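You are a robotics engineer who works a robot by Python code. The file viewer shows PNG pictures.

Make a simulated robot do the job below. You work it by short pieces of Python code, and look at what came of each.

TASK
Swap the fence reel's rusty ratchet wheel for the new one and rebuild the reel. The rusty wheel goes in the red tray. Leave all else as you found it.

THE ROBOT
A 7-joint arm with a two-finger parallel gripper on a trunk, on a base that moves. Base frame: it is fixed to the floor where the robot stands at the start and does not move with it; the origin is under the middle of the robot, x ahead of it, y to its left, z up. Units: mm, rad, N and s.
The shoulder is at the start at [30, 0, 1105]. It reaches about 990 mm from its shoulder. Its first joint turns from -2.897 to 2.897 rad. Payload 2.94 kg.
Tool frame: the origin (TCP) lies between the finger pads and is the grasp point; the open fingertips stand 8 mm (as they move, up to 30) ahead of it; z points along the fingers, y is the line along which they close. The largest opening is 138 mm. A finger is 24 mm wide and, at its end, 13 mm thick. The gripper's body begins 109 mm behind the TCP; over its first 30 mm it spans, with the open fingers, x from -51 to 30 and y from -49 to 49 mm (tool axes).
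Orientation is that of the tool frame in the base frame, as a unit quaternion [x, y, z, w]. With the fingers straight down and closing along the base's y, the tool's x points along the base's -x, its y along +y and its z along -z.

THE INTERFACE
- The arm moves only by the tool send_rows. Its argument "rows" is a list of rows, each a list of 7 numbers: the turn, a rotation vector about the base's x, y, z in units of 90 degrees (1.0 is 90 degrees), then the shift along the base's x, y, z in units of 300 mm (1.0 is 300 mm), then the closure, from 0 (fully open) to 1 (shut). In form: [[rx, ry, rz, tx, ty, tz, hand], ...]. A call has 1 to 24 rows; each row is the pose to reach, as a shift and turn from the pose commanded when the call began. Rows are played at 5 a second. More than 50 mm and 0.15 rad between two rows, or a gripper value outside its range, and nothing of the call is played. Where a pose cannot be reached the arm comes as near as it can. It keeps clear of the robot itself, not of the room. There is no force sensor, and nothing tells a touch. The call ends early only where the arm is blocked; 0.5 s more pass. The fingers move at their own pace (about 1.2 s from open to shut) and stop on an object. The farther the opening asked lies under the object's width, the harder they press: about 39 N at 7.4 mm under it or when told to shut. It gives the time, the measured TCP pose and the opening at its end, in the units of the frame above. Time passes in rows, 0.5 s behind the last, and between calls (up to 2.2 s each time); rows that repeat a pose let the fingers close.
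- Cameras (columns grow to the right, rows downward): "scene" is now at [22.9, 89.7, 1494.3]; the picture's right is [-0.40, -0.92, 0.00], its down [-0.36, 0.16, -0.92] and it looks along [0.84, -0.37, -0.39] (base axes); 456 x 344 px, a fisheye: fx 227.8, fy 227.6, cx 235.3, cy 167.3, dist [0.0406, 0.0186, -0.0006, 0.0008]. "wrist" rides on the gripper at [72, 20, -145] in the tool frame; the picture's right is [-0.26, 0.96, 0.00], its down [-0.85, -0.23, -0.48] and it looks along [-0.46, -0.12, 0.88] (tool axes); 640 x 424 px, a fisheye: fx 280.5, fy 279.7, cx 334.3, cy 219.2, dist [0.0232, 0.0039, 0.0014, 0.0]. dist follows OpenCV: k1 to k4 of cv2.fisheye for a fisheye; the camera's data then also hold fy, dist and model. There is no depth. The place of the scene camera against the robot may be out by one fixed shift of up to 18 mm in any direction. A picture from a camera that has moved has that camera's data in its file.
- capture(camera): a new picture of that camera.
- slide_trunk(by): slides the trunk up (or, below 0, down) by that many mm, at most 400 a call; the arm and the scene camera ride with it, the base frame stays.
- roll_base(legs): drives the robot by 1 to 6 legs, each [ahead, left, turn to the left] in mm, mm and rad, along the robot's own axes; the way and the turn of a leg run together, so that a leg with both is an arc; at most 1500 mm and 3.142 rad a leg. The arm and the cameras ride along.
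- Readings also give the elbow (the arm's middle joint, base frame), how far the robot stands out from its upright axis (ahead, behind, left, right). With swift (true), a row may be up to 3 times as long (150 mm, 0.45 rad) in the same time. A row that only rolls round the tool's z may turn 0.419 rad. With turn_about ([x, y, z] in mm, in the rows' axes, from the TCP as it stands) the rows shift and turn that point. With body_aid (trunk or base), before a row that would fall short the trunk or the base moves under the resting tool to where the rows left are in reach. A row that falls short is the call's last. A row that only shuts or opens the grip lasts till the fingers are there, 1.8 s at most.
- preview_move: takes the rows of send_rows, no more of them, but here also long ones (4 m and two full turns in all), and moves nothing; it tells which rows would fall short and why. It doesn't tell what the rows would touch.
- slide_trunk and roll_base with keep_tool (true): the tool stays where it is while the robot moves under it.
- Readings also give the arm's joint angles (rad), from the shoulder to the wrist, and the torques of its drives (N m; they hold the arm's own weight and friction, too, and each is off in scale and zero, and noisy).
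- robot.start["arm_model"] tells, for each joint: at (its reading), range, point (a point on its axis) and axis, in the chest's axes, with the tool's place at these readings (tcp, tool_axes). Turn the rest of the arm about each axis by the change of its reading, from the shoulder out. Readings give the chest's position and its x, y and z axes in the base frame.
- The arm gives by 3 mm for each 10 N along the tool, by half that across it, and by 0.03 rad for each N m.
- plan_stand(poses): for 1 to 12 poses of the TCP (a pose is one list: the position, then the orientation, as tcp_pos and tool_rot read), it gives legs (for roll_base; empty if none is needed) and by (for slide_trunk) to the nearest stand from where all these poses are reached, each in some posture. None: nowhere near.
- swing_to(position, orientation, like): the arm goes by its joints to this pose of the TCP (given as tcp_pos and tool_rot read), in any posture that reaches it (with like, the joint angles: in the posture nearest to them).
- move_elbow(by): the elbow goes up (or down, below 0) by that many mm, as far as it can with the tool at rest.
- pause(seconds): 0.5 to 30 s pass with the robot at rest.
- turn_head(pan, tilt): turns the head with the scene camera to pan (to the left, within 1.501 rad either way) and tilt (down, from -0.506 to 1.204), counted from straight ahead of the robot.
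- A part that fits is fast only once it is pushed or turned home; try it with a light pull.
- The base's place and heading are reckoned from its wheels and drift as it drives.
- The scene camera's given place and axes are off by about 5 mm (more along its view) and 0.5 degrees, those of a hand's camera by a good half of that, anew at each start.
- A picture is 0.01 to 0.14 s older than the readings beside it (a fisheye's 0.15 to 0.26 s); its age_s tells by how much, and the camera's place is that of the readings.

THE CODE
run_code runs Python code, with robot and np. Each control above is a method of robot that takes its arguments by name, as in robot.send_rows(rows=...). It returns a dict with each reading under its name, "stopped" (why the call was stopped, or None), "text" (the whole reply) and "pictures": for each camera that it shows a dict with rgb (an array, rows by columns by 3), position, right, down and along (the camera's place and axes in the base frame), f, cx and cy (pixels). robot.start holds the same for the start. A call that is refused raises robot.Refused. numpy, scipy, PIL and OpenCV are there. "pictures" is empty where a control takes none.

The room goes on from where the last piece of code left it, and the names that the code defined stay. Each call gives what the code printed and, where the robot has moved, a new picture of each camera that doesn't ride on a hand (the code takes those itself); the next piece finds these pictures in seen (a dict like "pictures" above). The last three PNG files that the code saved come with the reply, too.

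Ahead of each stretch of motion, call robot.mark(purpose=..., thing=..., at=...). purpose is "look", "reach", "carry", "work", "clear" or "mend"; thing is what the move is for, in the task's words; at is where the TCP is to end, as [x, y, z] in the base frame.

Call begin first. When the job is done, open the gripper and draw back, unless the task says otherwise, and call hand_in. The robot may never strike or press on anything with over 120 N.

Request:
begin()

```text
The code runs in /workdir/runs/start0.
time_s: 0.0
tcp_pos: [284.8, -209.2, 1029.9]
tool_rot: [0.0, 1.0, 0.0, 0.0]
grip_width: 137.9
joint angles: [0.567, -0.042, -0.117, 2.196, -0.005, 0.986, -0.682]
joint torques: [0.28, -9.06, -0.53, -7.6, -0.06, 0.04, -0.01]
elbow: [42.2, -12.7, 1467.7]
trunk travel left (down, up): [-325.0, 129.0]
robot x, y, heading: [1.3, 1.1, -0.001]
stands out: [337.0, 283.0, 283.0, 303.0]
chest position: [-0.5, -0.1, 1104.6]
chest axes: [[1.0, 0.0, 0.0], [0.0, 1.0, 0.0], [0.0, 0.0, 1.0]]
head pan, tilt: [-0.415, 0.401]
at 0 s; pictures: scene
```

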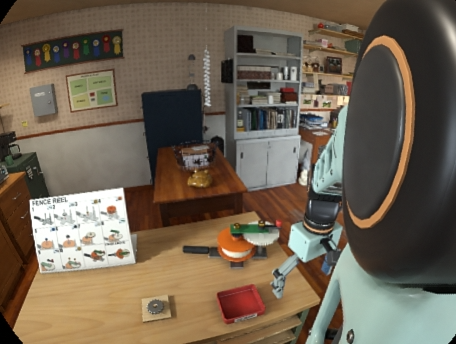

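```python
import pprint
from PIL import Image
s=robot.start
pprint.pprint({k:v for k,v in s.items() if k!='pictures'})
for k,p in s['pictures'].items():
    print(k,{a:b for a,b in p.items() if a!='rgb'})
r=robot.capture(camera='scene'); p=r['pictures']['scene']
Image.fromarray(p['rgb']).resize((1368,1032),Image.LANCZOS).save('s.png')
r=robot.capture(camera='wrist'); p=r['pictures']['wrist']
print({a:b for a,b in p.items() if a!='rgb'})
Image.fromarray(p['rgb']).resize((1280,848),Image.LANCZOS).save('w.png')
```

```text
{'arm_model': {'at': [0.56758,
                      -0.04154,
                      -0.11764,
                      2.19632,
                      -0.00576,
                      0.98681,
                      -0.68173],
               'axis': [[0.0, 0.0, -1.0],
                        [0.5375, 0.8432, 0.0],
                        [-0.0351, 0.0224, 0.9991],
                        [0.6327, 0.7744, 0.0049],
                        [0.6477, -0.5257, -0.5515],
                        [0.6302, 0.7764, 0.0001],
                        [0.0, 0.0001, -1.0]],
               'point': [[30.0, 0.0, -140.0],
                         [30.0, 0.0, 0.0],
                         [26.2, 2.4, 107.9],
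                         [43.8, -13.6, 361.1],
                         [130.9, -84.5, 327.9],
                         [285.0, -209.6, 196.6],
                         [285.0, -209.6, 126.6]],
               'range': [[-2.86234, 2.86234],
                         [-1.46608, 2.05949],
                         [-2.56563, 2.56563],
                         [0.03491, 2.56563],
                         [-2.86234, 2.86234],
                         [-2.00713, 2.00713],
                         [-3.00197, 3.00197]],
               'slides': [False, False, False, False, False, False, False],
               'tcp': [285.0, -209.6, -75.4],
               'tool_axes': [[-1.0, 0.0001, 0.0],
                             [0.0001, 1.0, 0.0001],
                             [0.0, 0.0001, -1.0]]},
 'chest axes': [[1.0, 0.0, 0.0], [0.0, 1.0, 0.0], [0.0, 0.0, 1.0]],
 'chest position': [-0.5, -0.1, 1104.6],
 'elbow': [42.2, -12.7, 1467.7],
 'grip_width': 137.9,
 'head pan, tilt': [-0.415, 0.401],
 'joint angles': [0.567, -0.042, -0.117, 2.196, -0.005, 0.986, -0.682],
 'joint torques': [0.28, -9.06, -0.53, -7.6, -0.06, 0.04, -0.01],
 'robot x, y, heading': [1.3, 1.1, -0.001],
 'stands out': [337.0, 283.0, 283.0, 303.0],
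 'stopped': None,
 'tcp_pos': [284.8, -209.2, 1029.9],
 'text': 'time_s: 0.0\n'
         'tcp_pos: [284.8, -209.2, 1029.9]\n'
         'tool_rot: [0.0, 1.0, 0.0, 0.0]\n'
         'grip_width: 137.9\n'
         'joint angles: [0.567, -0.042, -0.117, 2.196, -0.005, 0.986, -0.682]\n'
         'joint torques: [0.28, -9.06, -0.53, -7.6, -0.06, 0.04, -0.01]\n'
         'elbow: [42.2, -12.7, 1467.7]\n'
         'trunk travel left (down, up): [-325.0, 129.0]\n'
         'robot x, y, heading: [1.3, 1.1, -0.001]\n'
         'stands out: [337.0, 283.0, 283.0, 303.0]\n'
         'chest position: [-0.5, -0.1, 1104.6]\n'
         'chest axes: [[1.0, 0.0, 0.0], [0.0, 1.0, 0.0], [0.0, 0.0, 1.0]]\n'
         'head pan, tilt: [-0.415, 0.401]',
 'time_s': 0.0,
 'tool_rot': [0.0, 1.0, 0.0, 0.0],
 'trunk travel left (down, up)': [-325.0, 129.0]}
scene {'position': array([  22.9,   89.7, 1494.3]), 'right': array([-0.4029, -0.9152,  0.    ]), 'down': array([-0.357 ,  0.1572, -0.9208]), 'along': array([ 0.8427, -0.371 , -0.3901]), 'f': 227.8, 'cx': 235.3, 'cy': 167.3, 'fy': 227.6, 'dist': array([ 0.0406,  0.0186, -0.0006,  0.0008]), 'model': 'fisheye', 'age_s': 0.253}
wrist {'position': array([ 211.8, -191.2, 1172.8]), 'right': array([ 2.614e-01,  9.652e-01, -5.000e-04]), 'down': array([ 0.8482, -0.2295,  0.4775]), 'along': array([ 0.4607, -0.1252, -0.8786]), 'f': 280.5, 'cx': 334.3, 'cy': 219.2, 'fy': 279.7, 'dist': array([0.0232, 0.0039, 0.0014, 0.    ]), 'model': 'fisheye', 'age_s': 0.177}
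{'position': array([ 211.8, -191.2, 1172.8]), 'right': array([ 2.614e-01,  9.652e-01, -5.000e-04]), 'down': array([ 0.8482, -0.2295,  0.4775]), 'along': array([ 0.4607, -0.1252, -0.8786]), 'f': 280.5, 'cx': 334.3, 'cy': 219.2, 'fy': 279.7, 'dist': array([0.0232, 0.0039, 0.0014, 0.    ]), 'model': 'fisheye', 'age_s': 0.177}
at 0 s; pictures: s.png, w.png
```

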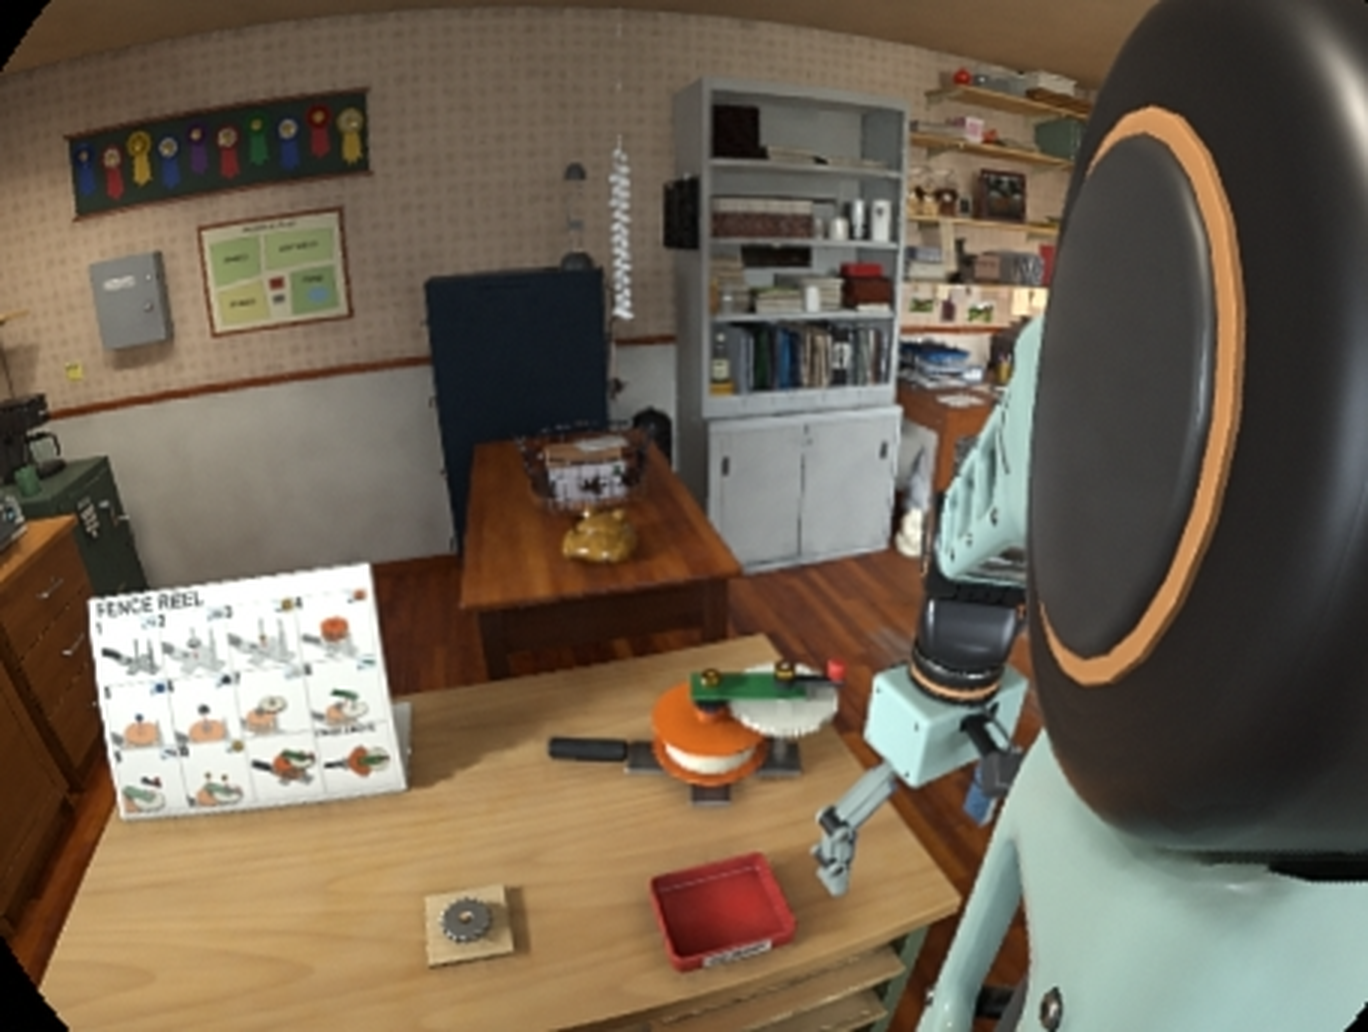

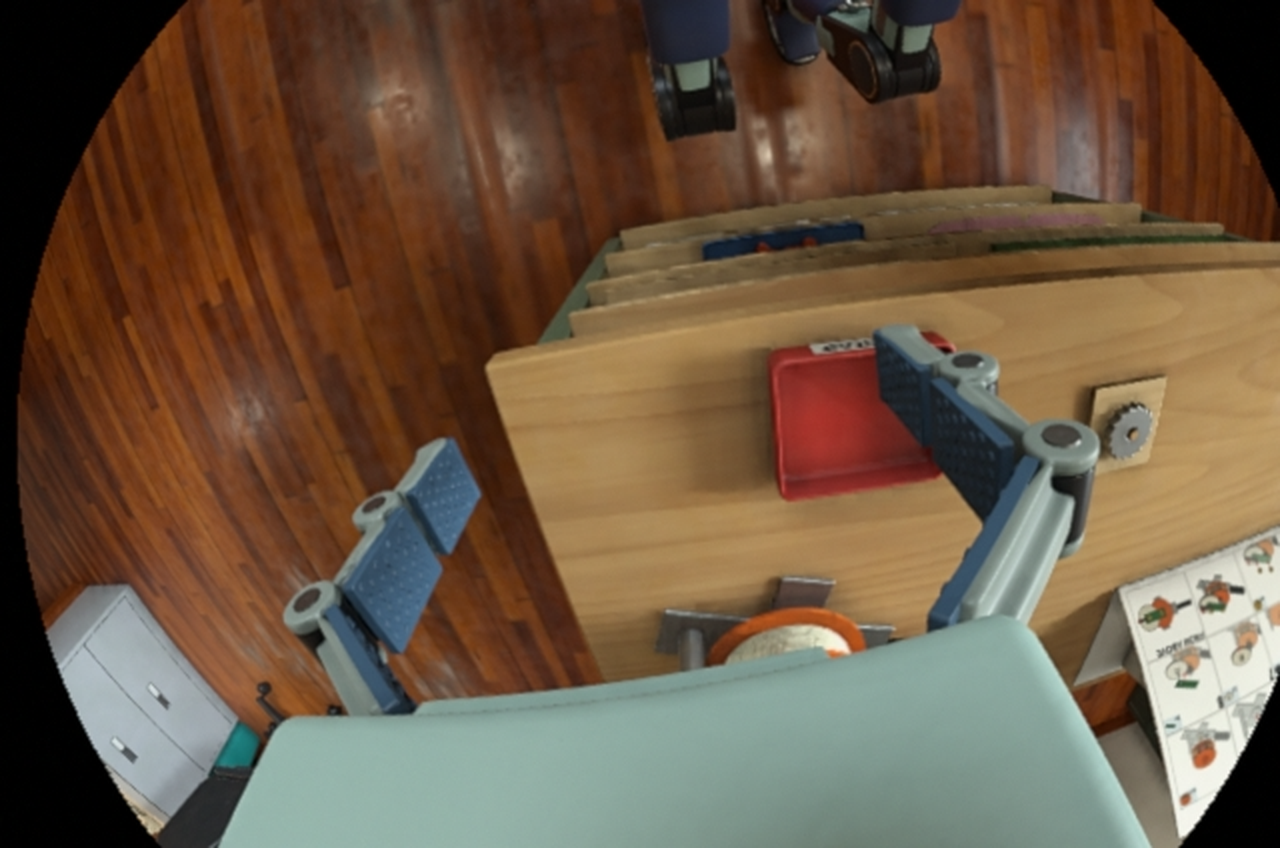

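```python
import cv2, pickle
from scipy.spatial.transform import Rotation as R
from PIL import ImageDraw
def ray(p,u,v):
    x=(u-p['cx'])/p['f']; y=(v-p['cy'])/p['fy']; td=np.hypot(x,y); k=p['dist']; t=td
    for _ in range(20):
        f=t*(1+k[0]*t**2+k[1]*t**4+k[2]*t**6+k[3]*t**8)-td
        df=1+3*k[0]*t**2+5*k[1]*t**4+7*k[2]*t**6+9*k[3]*t**8
        t-=f/df
    s=np.sin(t)/max(td,1e-9)
    d=x*s*np.array(p['right'])+y*s*np.array(p['down'])+np.cos(t)*np.array(p['along'])
    return d/np.linalg.norm(d)
def proj(p,P):
    P=np.atleast_2d(np.array(P,float))-p['position']
    x=P@p['right'];y=P@p['down'];z=P@p['along'];r=np.hypot(x,y);t=np.arctan2(r,z);k=p['dist']
    td=t*(1+k[0]*t**2+k[1]*t**4+k[2]*t**6+k[3]*t**8)
    return np.squeeze(np.stack([p['cx']+p['f']*td*x/np.maximum(r,1e-9),p['cy']+p['fy']*td*y/np.maximum(r,1e-9)],-1))
def onz(p,u,v,z):
    d=ray(p,u,v);return p['position']+d*(z-p['position'][2])/d[2]
def tri(obs):
    A=np.zeros((3,3));b=np.zeros(3)
    for p,u,v in obs:
        d=ray(p,u,v);M=np.eye(3)-np.outer(d,d);A+=M;b+=M@p['position']
    X=np.linalg.solve(A,b)
    return X.round(1),[ (proj(p,X)-[u,v]).round(1).tolist() for p,u,v in obs]
def crop(p,u0,v0,u1,v1,s,name,pts=None,grid=True):
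    im=Image.fromarray(p['rgb']).crop((u0,v0,u1,v1)).resize(((u1-u0)*s,(v1-v0)*s),Image.BICUBIC)
    d=ImageDraw.Draw(im)
    if grid:
        st=10 if (u1-u0)<=200 else 20
        for u in range((u0//st+1)*st,u1,st):
            X=(u-u0+.5)*s; d.line([X,0,X,6],fill='yellow'); d.text((X+2,6),str(u),fill='cyan')
        for v in range((v0//st+1)*st,v1,st):
            Y=(v-v0+.5)*s; d.line([0,Y,6,Y],fill='yellow'); d.text((8,Y-4),str(v),fill='cyan')
    if pts is not None:
        for q in np.atleast_2d(pts):
            X=(q[0]-u0+.5)*s;Y=(q[1]-v0+.5)*s; d.ellipse([X-1.5,Y-1.5,X+1.5,Y+1.5],fill='magenta')
    im.save(name)
S0=robot.capture(camera='scene')['pictures']['scene']; W0=robot.capture(camera='wrist')['pictures']['wrist']
def f3(a): return (a+.5)/3-.5
print('wheel',tri([(S0,466/3-.33,916/3-.33),(W0,1133/2-.25,433/2-.25)]))
print('table corner',tri([(S0,961/3-.33,900/3-.33),(W0,487/2-.25,368/2-.25)]))
print('foot',tri([(S0,730/3-.33,799/3-.33),(W0,780/2-.25,577/2-.25)]))
crop(S0,20,180,145,280,10,'a.png')
crop(S0,175,205,295,285,10,'b.png')
```

```text
wheel (array([503.9, 164.4, 824.6]), [[0.3, 1.6], [0.5, 2.9]])
table corner (array([ 308.5, -348.8,  821.3]), [[-0.3, -0.1], [-0.5, -0.4]])
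foot (array([ 574.8, -186.6,  807.3]), [[0.1, 2.0], [-0.1, 4.3]])
at 0 s; pictures: a.png, b.png
```

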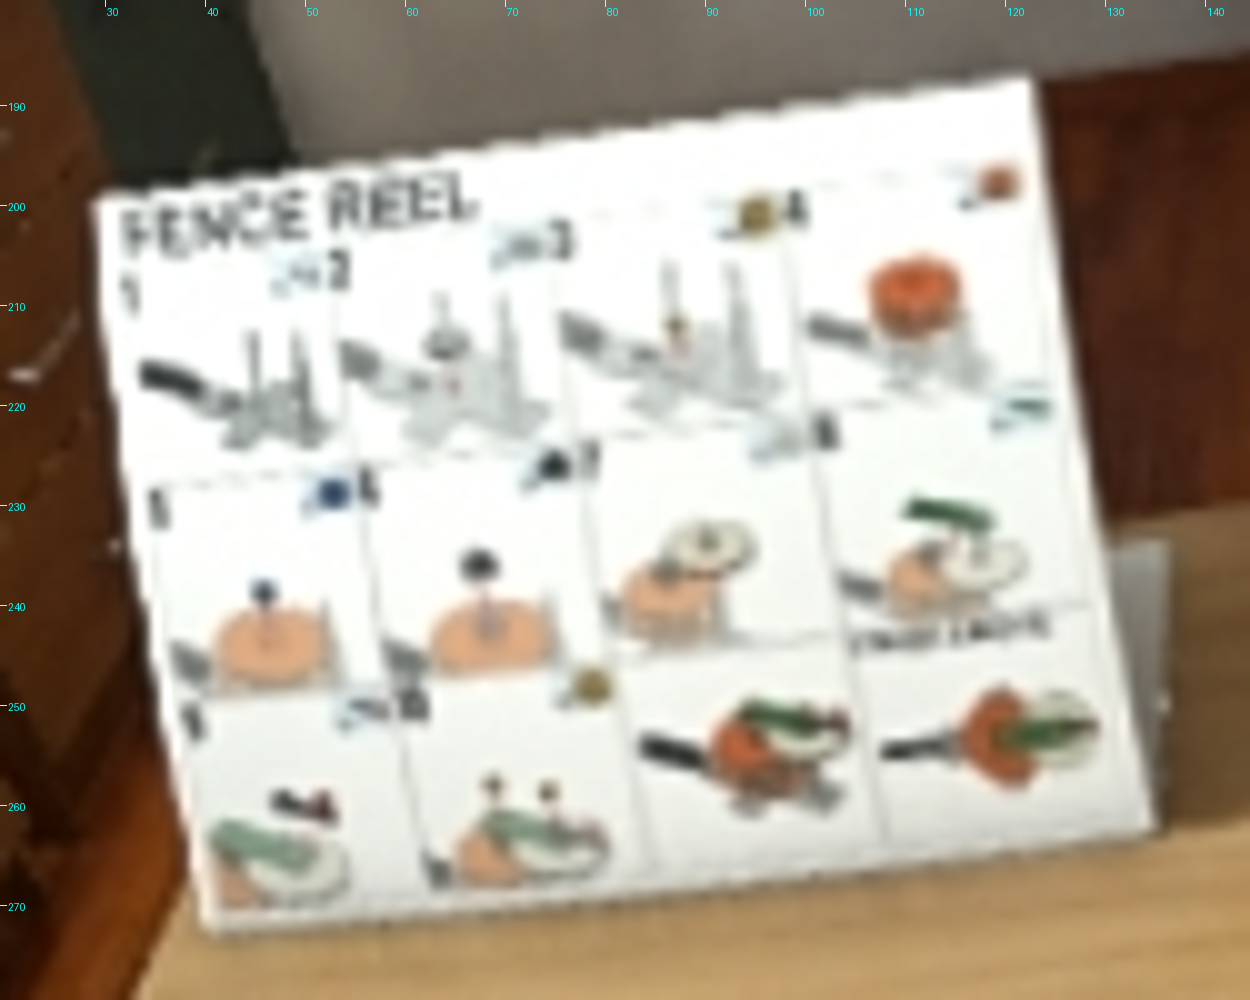

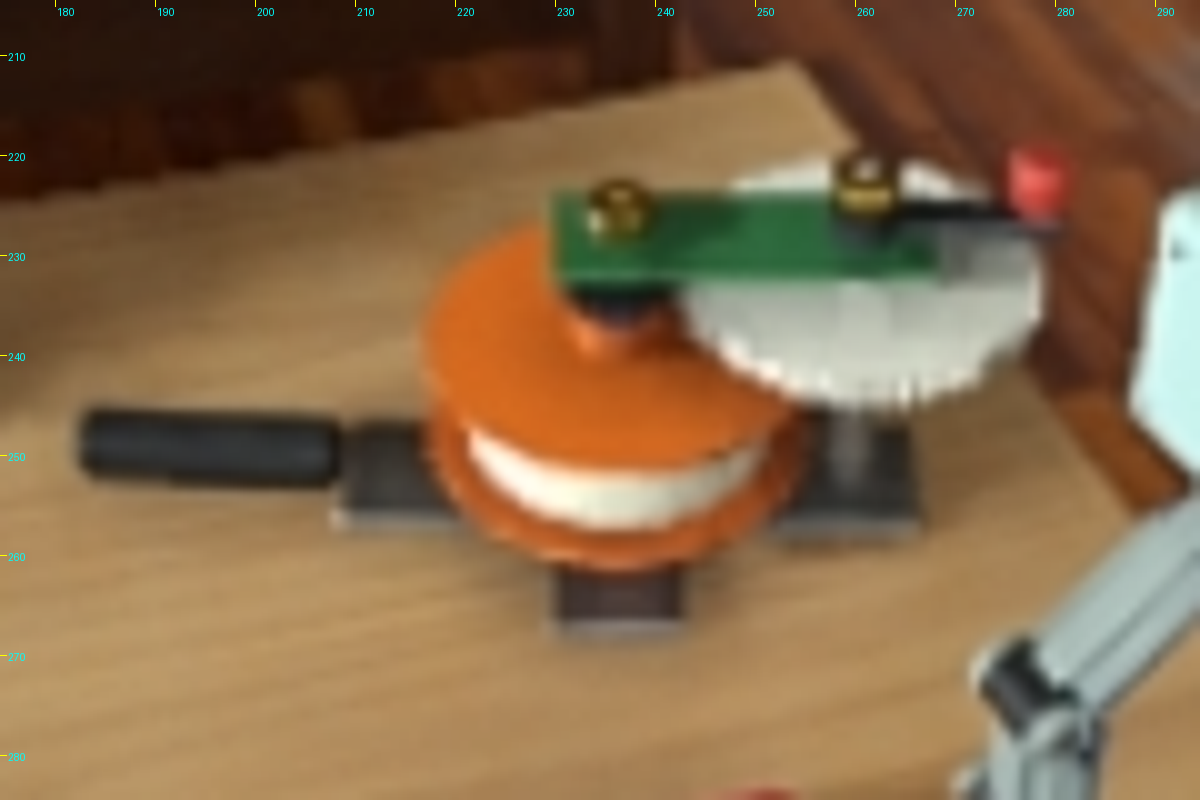

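```python
zt=815
for n,(u,v) in dict(cardBL=(40,272.5),cardBR=(135,262),tableFR=(254,210.5),tableNR=(320,300),tableL=(33,279),foot=(236,267),baseR=(266.5,257.5),baseL=(208,257),trayFL=(217,293),trayNR=(264.5,311),blockNL=(142.5,321.5),blockNR=(171,316.5)).items():
    print(n,onz(S0,u,v,zt).round())
print(tri([(S0,135,262),(W0,1119/2,590/2)]))
crop(W0,540,240,640,424,6,'a.png')
crop(W0,520,170,600,250,10,'b.png')
crop(S0,130,280,280,335,8,'c.png')
```

```text
cardBL [783. 651. 815.]
cardBR [749. 217. 815.]
tableFR [ 910. -410.  815.]
tableNR [ 309. -353.  815.]
tableL [749. 676. 815.]
foot [ 585. -160.  815.]
baseR [ 580. -294.  815.]
baseL [679. -78. 815.]
trayFL [496. -50. 815.]
trayNR [ 364. -163.  815.]
blockNL [464. 216. 815.]
blockNR [457. 122. 815.]
(array([746.4, 218.6, 810. ]), [[-0.1, 1.3], [-0.0, 2.3]])
at 0 s; pictures: a.png, b.png, c.png
```

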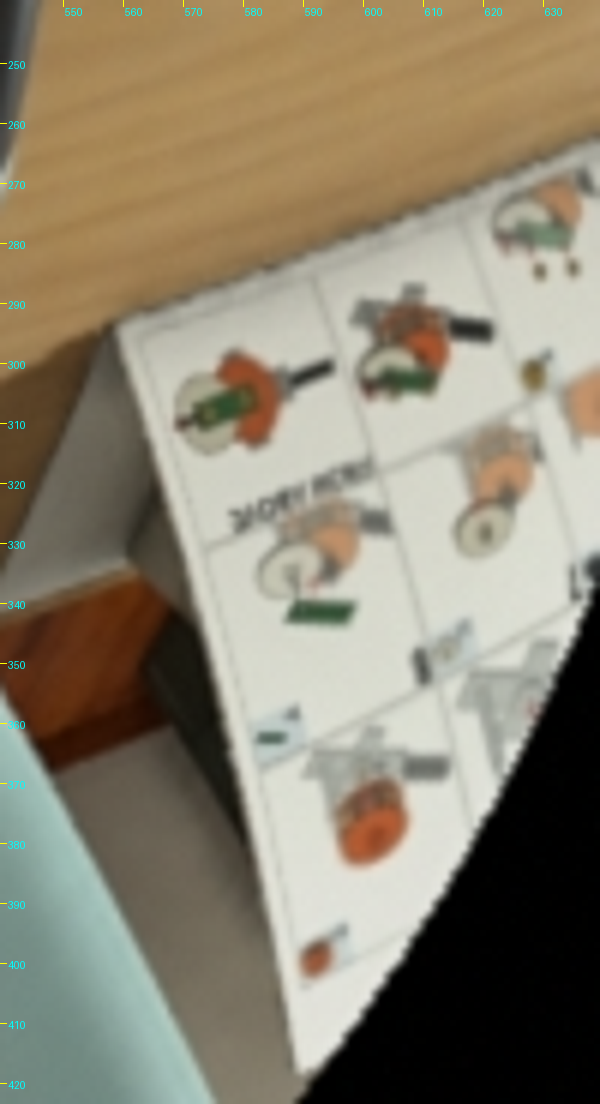

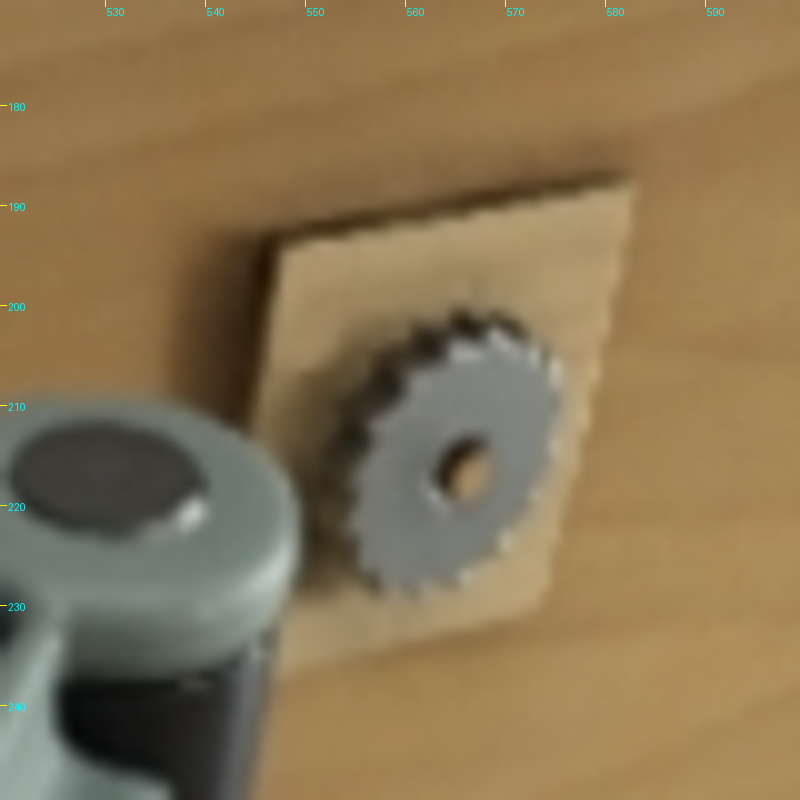

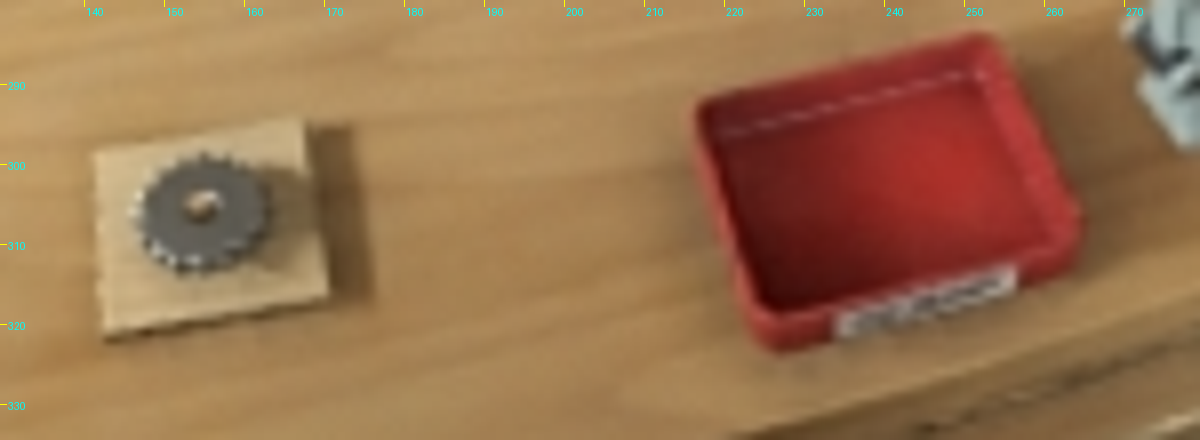

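```python
print(tri([(S0,123,187),(W0,589,419)]))
state={'pos':np.array(robot.start['tcp_pos']),'rot':R.from_quat(robot.start['tool_rot']),'hand':0.0}
Rt=state['rot'].as_matrix()
CP=Rt.T@(W0['position']-state['pos']); CR=Rt.T@np.stack([W0['right'],W0['down'],W0['along']],1)
print(CP,CR)
def campose(pos,rot):
    M=rot.as_matrix()@CR; p=dict(W0); p.update(position=np.array(pos)+rot.apply(CP),right=M[:,0],down=M[:,1],along=M[:,2]); return p
DOWN=R.from_quat([0,1,0,0])
def ori(yaw=0,pitch=0):
    # yaw about base z (deg); pitch>0 leans the fingertips away from camera side
    return R.from_euler('z',yaw,degrees=True)*R.from_euler('y',-pitch,degrees=True)*DOWN
card=np.array([[783,651,812],[748,218,812],[880,207,1070],[915,640,1070]],float)
for pos,yaw,pitch in [((640,380,1090),12,50),((660,400,1130),10,55),((640,400,1160),10,55),((620,380,1180),12,50)]:
    c=campose(pos,ori(yaw,pitch)); print(pos,c['position'].round(),proj(c,card).round().tolist())
```

```text
(array([ 904. ,  205.6, 1078.5]), [[-0.6, 1.5], [-0.7, 2.7]])
[  73.    18.  -142.9] [[-2.614e-01 -8.482e-01 -4.607e-01]
 [ 9.652e-01 -2.295e-01 -1.252e-01]
 [ 5.000e-04 -4.775e-01  8.786e-01]]
(640, 380, 1090) [ 483.  365. 1126.] [[459.0, 47.0], [178.0, 65.0], [212.0, 263.0], [473.0, 214.0]]
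(660, 400, 1130) [ 500.  390. 1152.] [[446.0, 1.0], [156.0, 31.0], [195.0, 226.0], [465.0, 174.0]]
(640, 400, 1160) [ 480.  390. 1182.] [[435.0, -2.0], [164.0, 26.0], [198.0, 208.0], [455.0, 161.0]]
(620, 380, 1180) [ 463.  365. 1216.] [[435.0, 22.0], [188.0, 36.0], [211.0, 209.0], [453.0, 171.0]]
at 0 s; pictures: none, as the robot has not moved
```

```python
from scipy.spatial.transform import Slerp
from scipy.interpolate import PchipInterpolator
LOG=[]
def hand_for(w): return float(np.clip(1-w/138.,0,1))
def mkrows(wps,step=42,astep=0.125,ease=True,hold=0):
    # wps: list of (pos, rot or None, hand or None); smooth path through them
    P=[state['pos']];Q=[state['rot']];H=[state['hand']]
    for w in wps:
        P.append(np.array(w[0],float) if w[0] is not None else P[-1]);Q.append(w[1] if len(w)>1 and w[1] is not None else Q[-1]);H.append(w[2] if len(w)>2 and w[2] is not None else H[-1])
    d=[max(np.linalg.norm(P[i+1]-P[i])/step,(Q[i+1]*Q[i].inv()).magnitude()/astep,1e-3) for i in range(len(P)-1)]
    t=np.r_[0,np.cumsum(d)];fp=PchipInterpolator(t,np.array(P));fq=Slerp(t,R.concatenate(Q))
    n=max(1,int(np.ceil(t[-1])))
    while True:
        s=np.arange(1,n+1)/n
        if ease and n>2: s=0.6*s+0.4*(3*s**2-2*s**3)
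        tt=np.clip(s*t[-1],0,t[-1]);pp=fp(tt);qq=fq(tt);hh=np.interp(tt,t,H)
        dp=np.linalg.norm(np.diff(np.vstack([P[0],pp]),axis=0),axis=1).max()
        qa=R.concatenate([Q[0],qq]);dq=(qa[1:]*qa[:-1].inv()).magnitude().max()
        if dp<=min(49,step*1.2) and dq<=0.147: break
        n+=1
    poses=[(pp[i],qq[i],float(hh[i])) for i in range(n)]
    return poses+[poses[-1]]*hold
def torows(poses):
    return [list(map(float,np.r_[(q*state['rot'].inv()).as_rotvec()/(np.pi/2),(p-state['pos'])/300,h])) for p,q,h in poses]
def brief(r):
    e=(R.from_quat(r['tool_rot'])*state['rot'].inv()).as_rotvec()
    print('t',r['time_s'],'tcp',r['tcp_pos'],'err',(np.array(r['tcp_pos'])-state['pos']).round(1),'rerr',e.round(3),'w',r['grip_width'],'stop',r['stopped'],'\n   q',r['joint angles'],'tau',r['joint torques'],'chest',r['chest position'])
def play(poses,quiet=False):
    global last
    for i in range(0,len(poses),24):
        ch=poses[i:i+24]; r=robot.send_rows(rows=torows(ch)); last=r
        state.update(pos=np.array(ch[-1][0]),rot=ch[-1][1],hand=ch[-1][2]); LOG.append({k:v for k,v in r.items() if k!='pictures'})
        if r['stopped'] or 'short' in r['text']:
            print('!!!',r['text']); brief(r); raise RuntimeError('stopped')
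    if not quiet: brief(r)
    return r
def go(*wps,quiet=False,**k): return play(mkrows(list(wps),**k),quiet)
def prev(*wps,**k):
    ps=mkrows(list(wps),**k)
    if len(ps)>24: ps=[ps[int(round(i))] for i in np.linspace(0,len(ps)-1,24)]
    print(len(ps),robot.preview_move(rows=torows(ps))['text'])
PIC={}
def wrist(name,save='w.png',s=2):
    r=robot.capture(camera='wrist');p=r['pictures']['wrist'];p['tcp']=np.array(r.get('tcp_pos',last['tcp_pos']));p['rot']=R.from_quat(r.get('tool_rot',last['tool_rot']));PIC[name]=p
    if save: Image.fromarray(p['rgb']).resize((640*s,424*s),Image.BICUBIC).save(save)
    return p
def scene(name):
    p=robot.capture(camera='scene')['pictures']['scene'];PIC[name]=p;return p
PIC['S0']=S0;PIC['W0']=W0
prev(((660,400,1125),ori(10,52),0))
robot.mark(purpose='look',thing='fence reel instruction card',at=[660,400,1125])
go(((660,400,1125),ori(10,52),0))
p=wrist('card')
Image.fromarray(p['rgb'][0:260,130:500][::-1,::-1]).resize((370*4,260*4),Image.BICUBIC).save('a.png')
```

```text
18 every row is in reach
t 4.1 tcp [662.7, 399.8, 1125.0] err [ 2.7 -0.2  0. ] rerr [-0.002  0.002 -0.002] w 137.9 stop None 
   q [-0.457, 0.583, 0.38, 1.401, -1.175, 0.658, 1.306] tau [0.39, -20.57, 0.95, -9.2, -0.87, -0.35, 0.02] chest [-0.6, -0.4, 1105.1]
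at 4 s; pictures: scene, w.png, a.png
```

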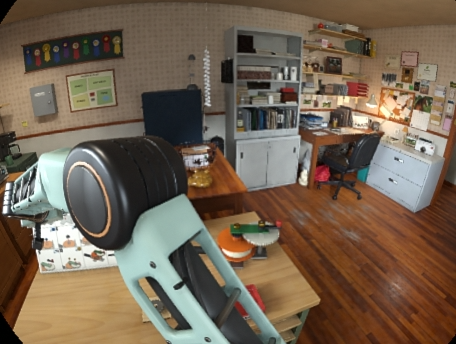

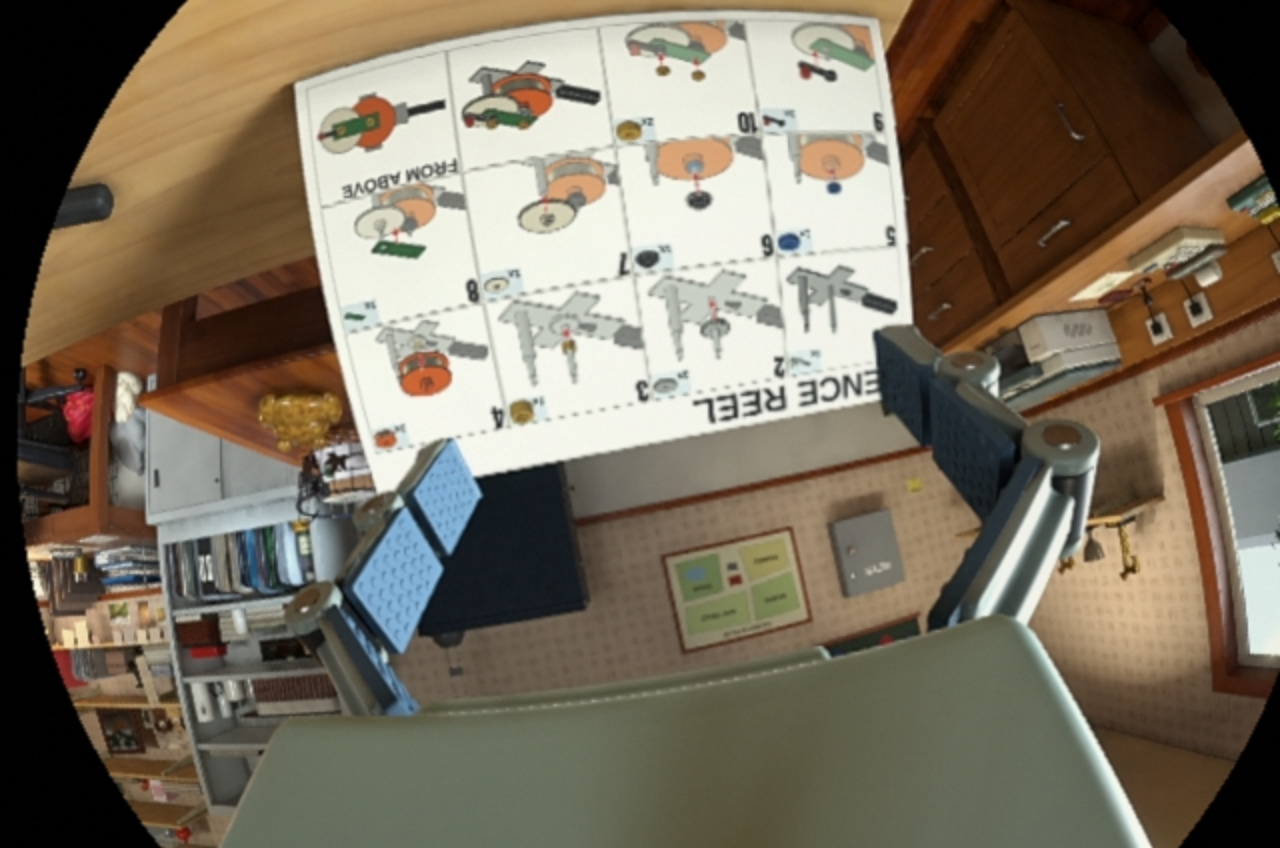

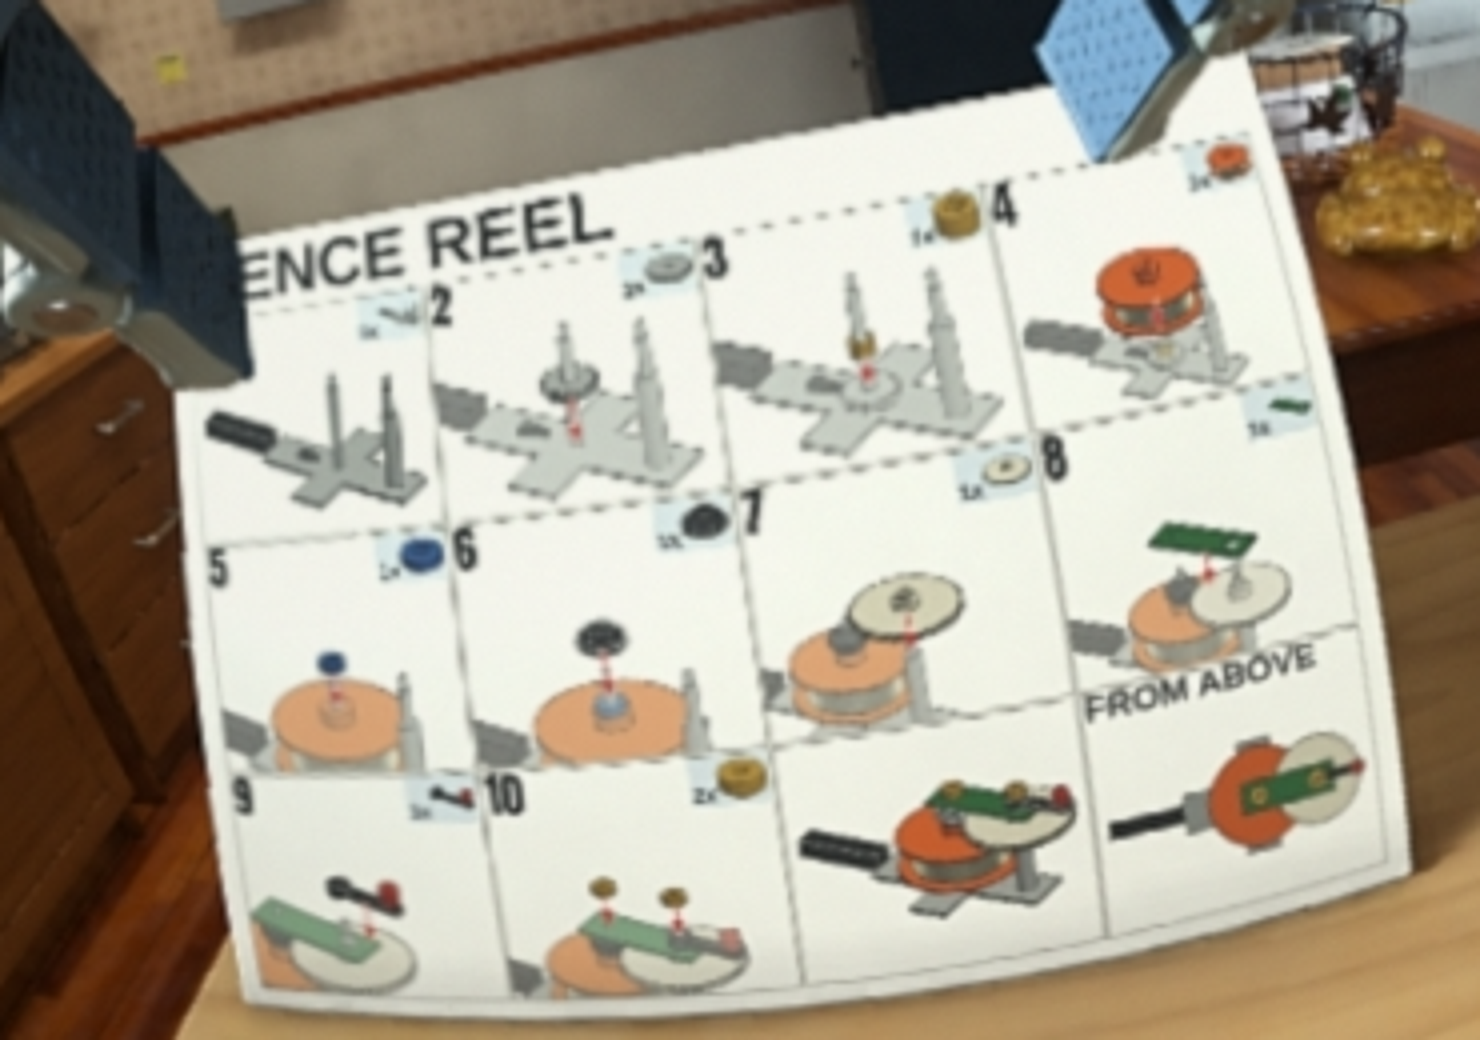

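```python
im=Image.fromarray(PIC['card']['rgb'][0:260,130:500][::-1,::-1])
im.crop((40,40,250,140)).resize((210*7,700),Image.LANCZOS).save('a.png')
im.crop((170,30,350,180)).resize((180*7,150*7),Image.LANCZOS).save('b.png')
im.crop((50,125,230,255)).resize((180*7,130*7),Image.LANCZOS).save('c.png')
```

```text
at 4 s; pictures: a.png, b.png, c.png
```

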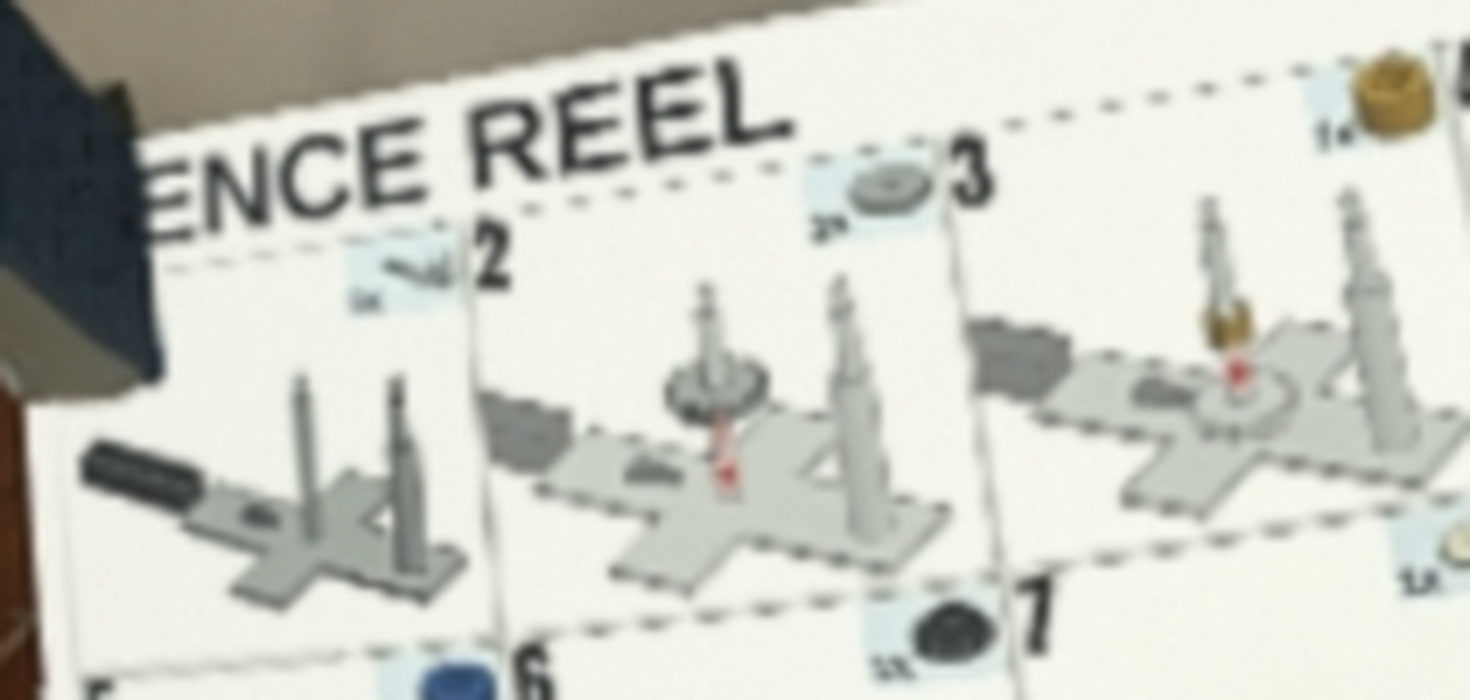

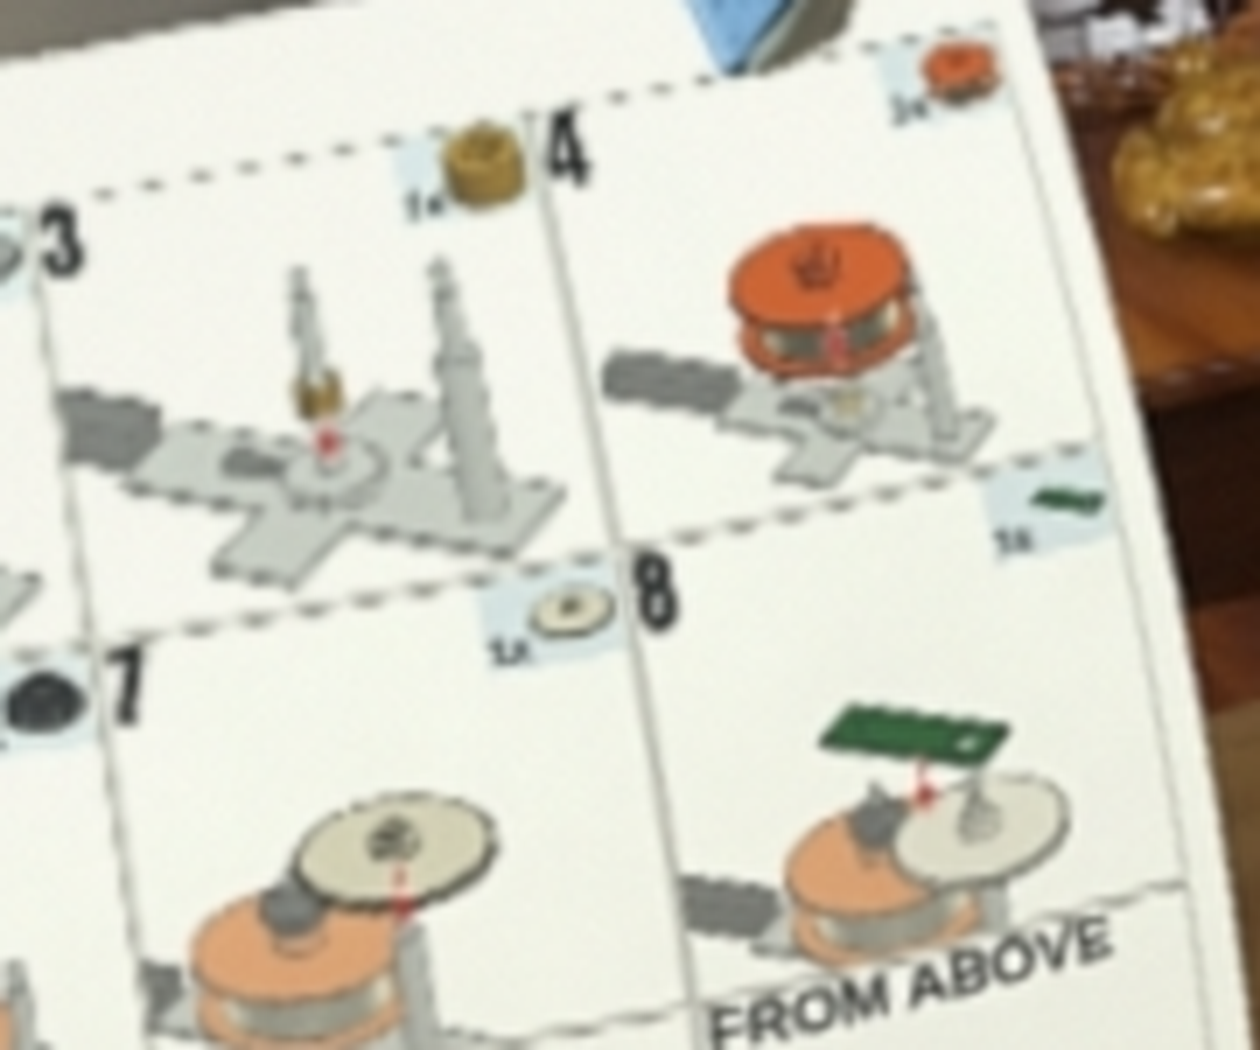

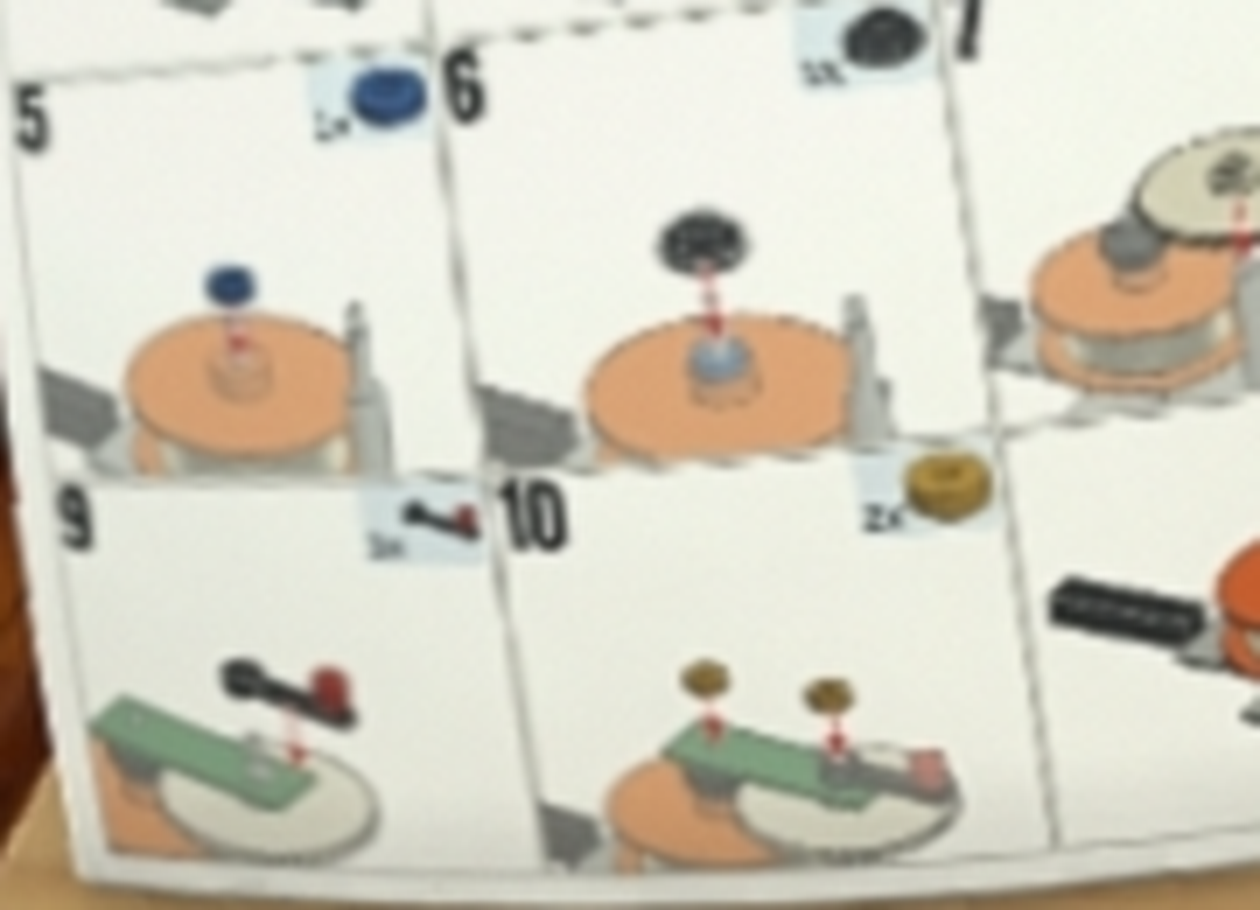

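```python
zt=810
B0=onz(S0,259.5,252.5,zt+8); print('B base',B0.round())
def zat(p,u,v,xy):
    d=ray(p,u,v); o=p['position']; t=((np.array(xy[:2])-o[:2])@d[:2])/(d[:2]@d[:2]); return (o+t*d).round(1)
print('capB top',zat(S0,261,221.5,B0))
for z in (950,965,980):
    print(z,onz(S0,236.4,224.5,z).round(),onz(S0,261,221.5,z+8).round(),onz(S0,278.3,220.5,z+15).round())
print(onz(S0,183,249,zt+13).round(),onz(S0,208,250,zt+13).round())
print(tri([(S0,183,249),(PIC['card'],55,100)]))
S1=seen['scene']; crop(S1,175,205,295,285,10,'b.png')
```

```text
B base [ 616. -281.  818.]
capB top [ 617.7 -277.6  979.7]
950 [ 675. -202.  950.] [ 643. -293.  958.] [ 611. -353.  965.]
965 [ 657. -194.  965.] [ 625. -282.  973.] [ 594. -340.  980.]
980 [ 639. -186.  980.] [ 608. -272.  988.] [ 578. -328.  995.]
[754.   8. 823.] [711. -89. 823.]
(array([741.7,   9.8, 834. ]), [[0.0, 0.1], [0.0, 0.1]])
at 4 s; pictures: b.png
```

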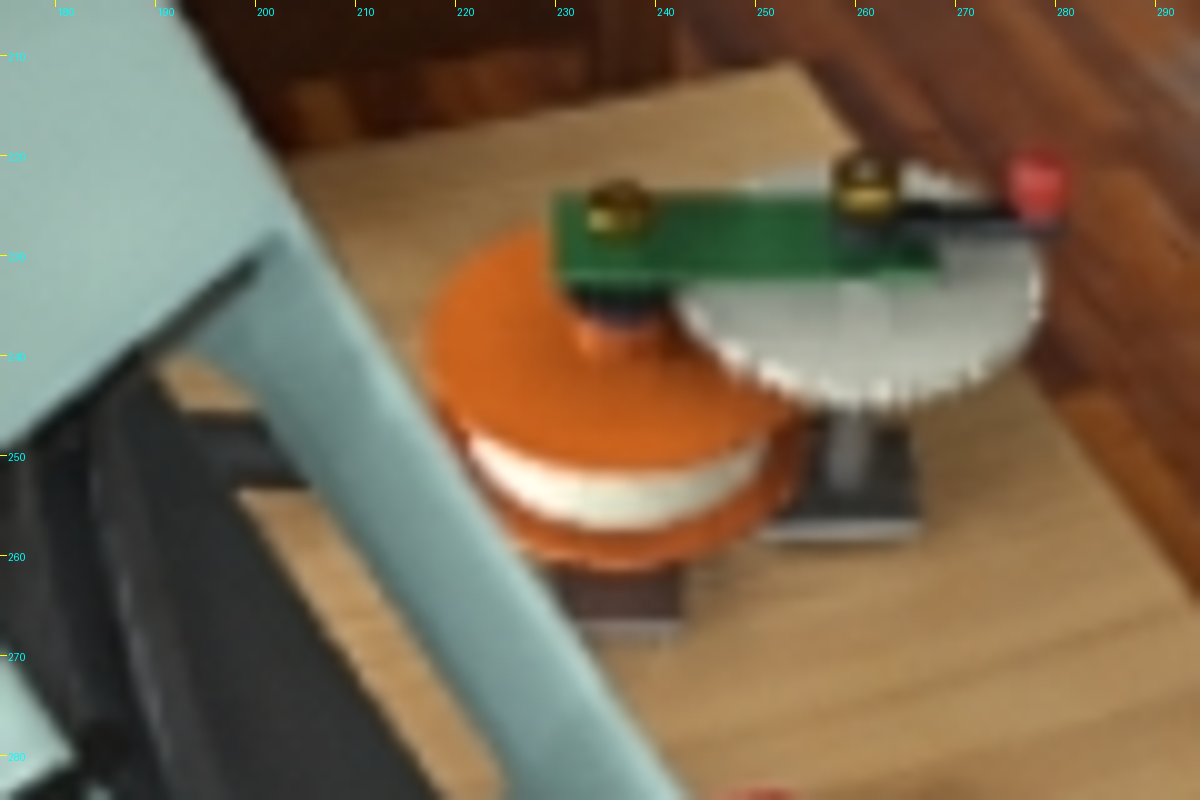

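```python
tgt=((615,-105,1040),ori(-62,32),0)
c=campose(tgt[0],tgt[1]); print(c['position'].round(),proj(c,[[655,-193,968],[618,-278,980],[655,-193,815],[618,-278,815]]).round().tolist())
prev(((620,150,1100),ori(-28,42),0),tgt)
robot.mark(purpose='reach',thing='brass collar on the spool post',at=[615,-105,1040])
go(((620,150,1100),ori(-28,42),0),tgt)
p=wrist('r1')
```

```text
[ 566.   25. 1123.] [[342.0, 202.0], [294.0, 249.0], [324.0, 109.0], [288.0, 151.0]]
13 every row is in reach
t 7.2 tcp [613.9, -105.2, 1041.6] err [-1.1 -0.2  1.6] rerr [ 0.003 -0.001  0.004] w 137.9 stop None 
   q [0.044, 0.473, 0.113, 1.604, -0.702, 0.935, 1.518] tau [-0.2, -18.37, -0.73, -8.12, -0.83, -0.14, 0.05] chest [-0.6, 0.0, 1104.9]
at 7 s; pictures: scene, w.png
```

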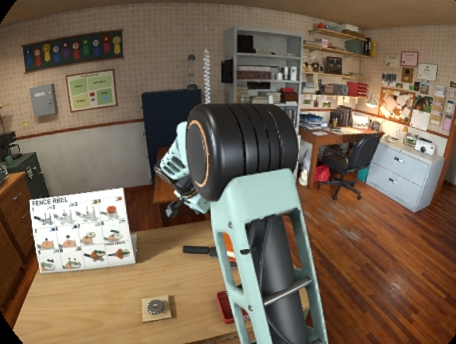

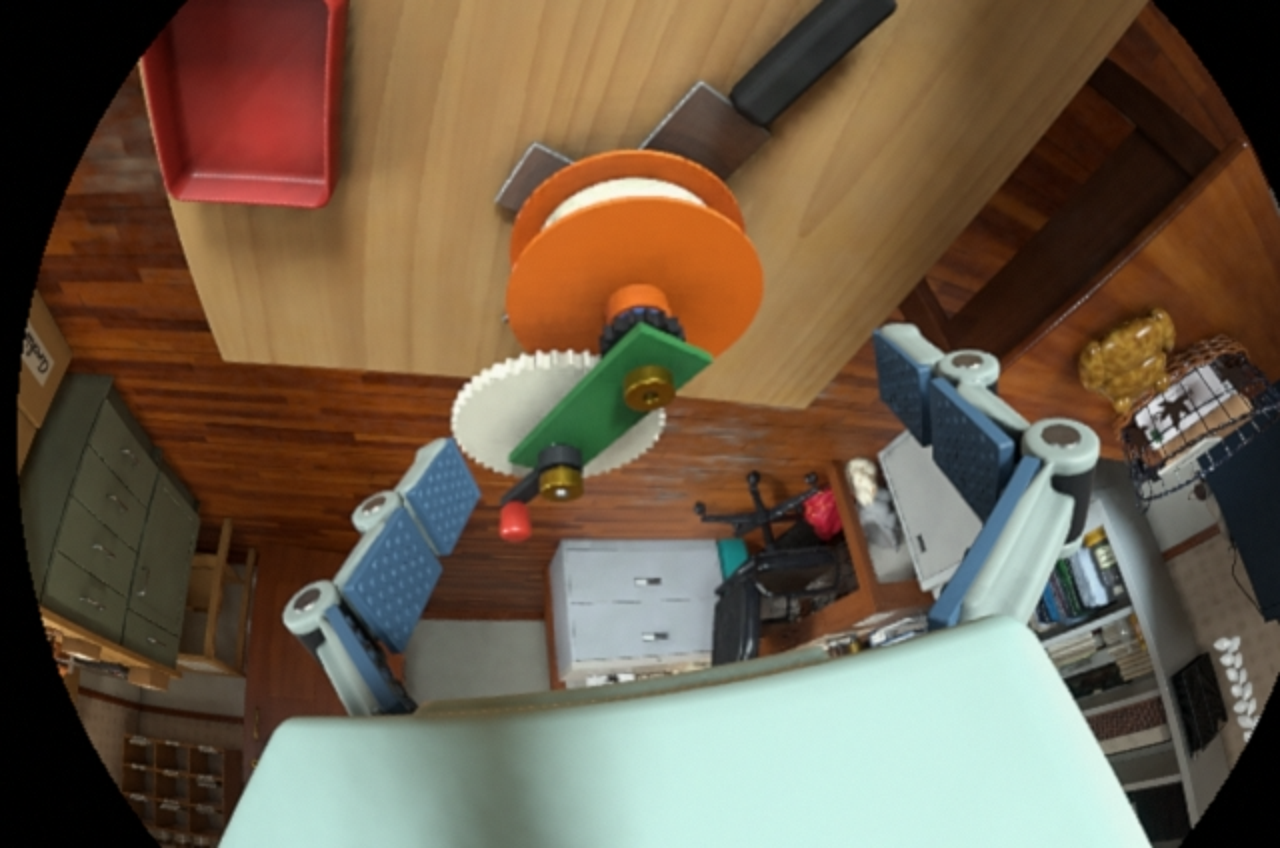

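```python
crop(PIC['r1'],220,130,370,280,8,'a.png')
crop(PIC['r1'],230,0,460,140,6,'b.png')
print(tri([(S0,236.4,224.5),(PIC['r1'],324.5,197)]),tri([(S0,261,221.5),(PIC['r1'],280.5,246)]))
```

```text
(array([ 638.1, -184.5,  974.8]), [[-0.3, 1.3], [2.2, 4.5]]) (array([ 604.4, -269.3,  985. ]), [[-0.1, 1.4], [2.1, 3.7]])
at 7 s; pictures: a.png, b.png
```

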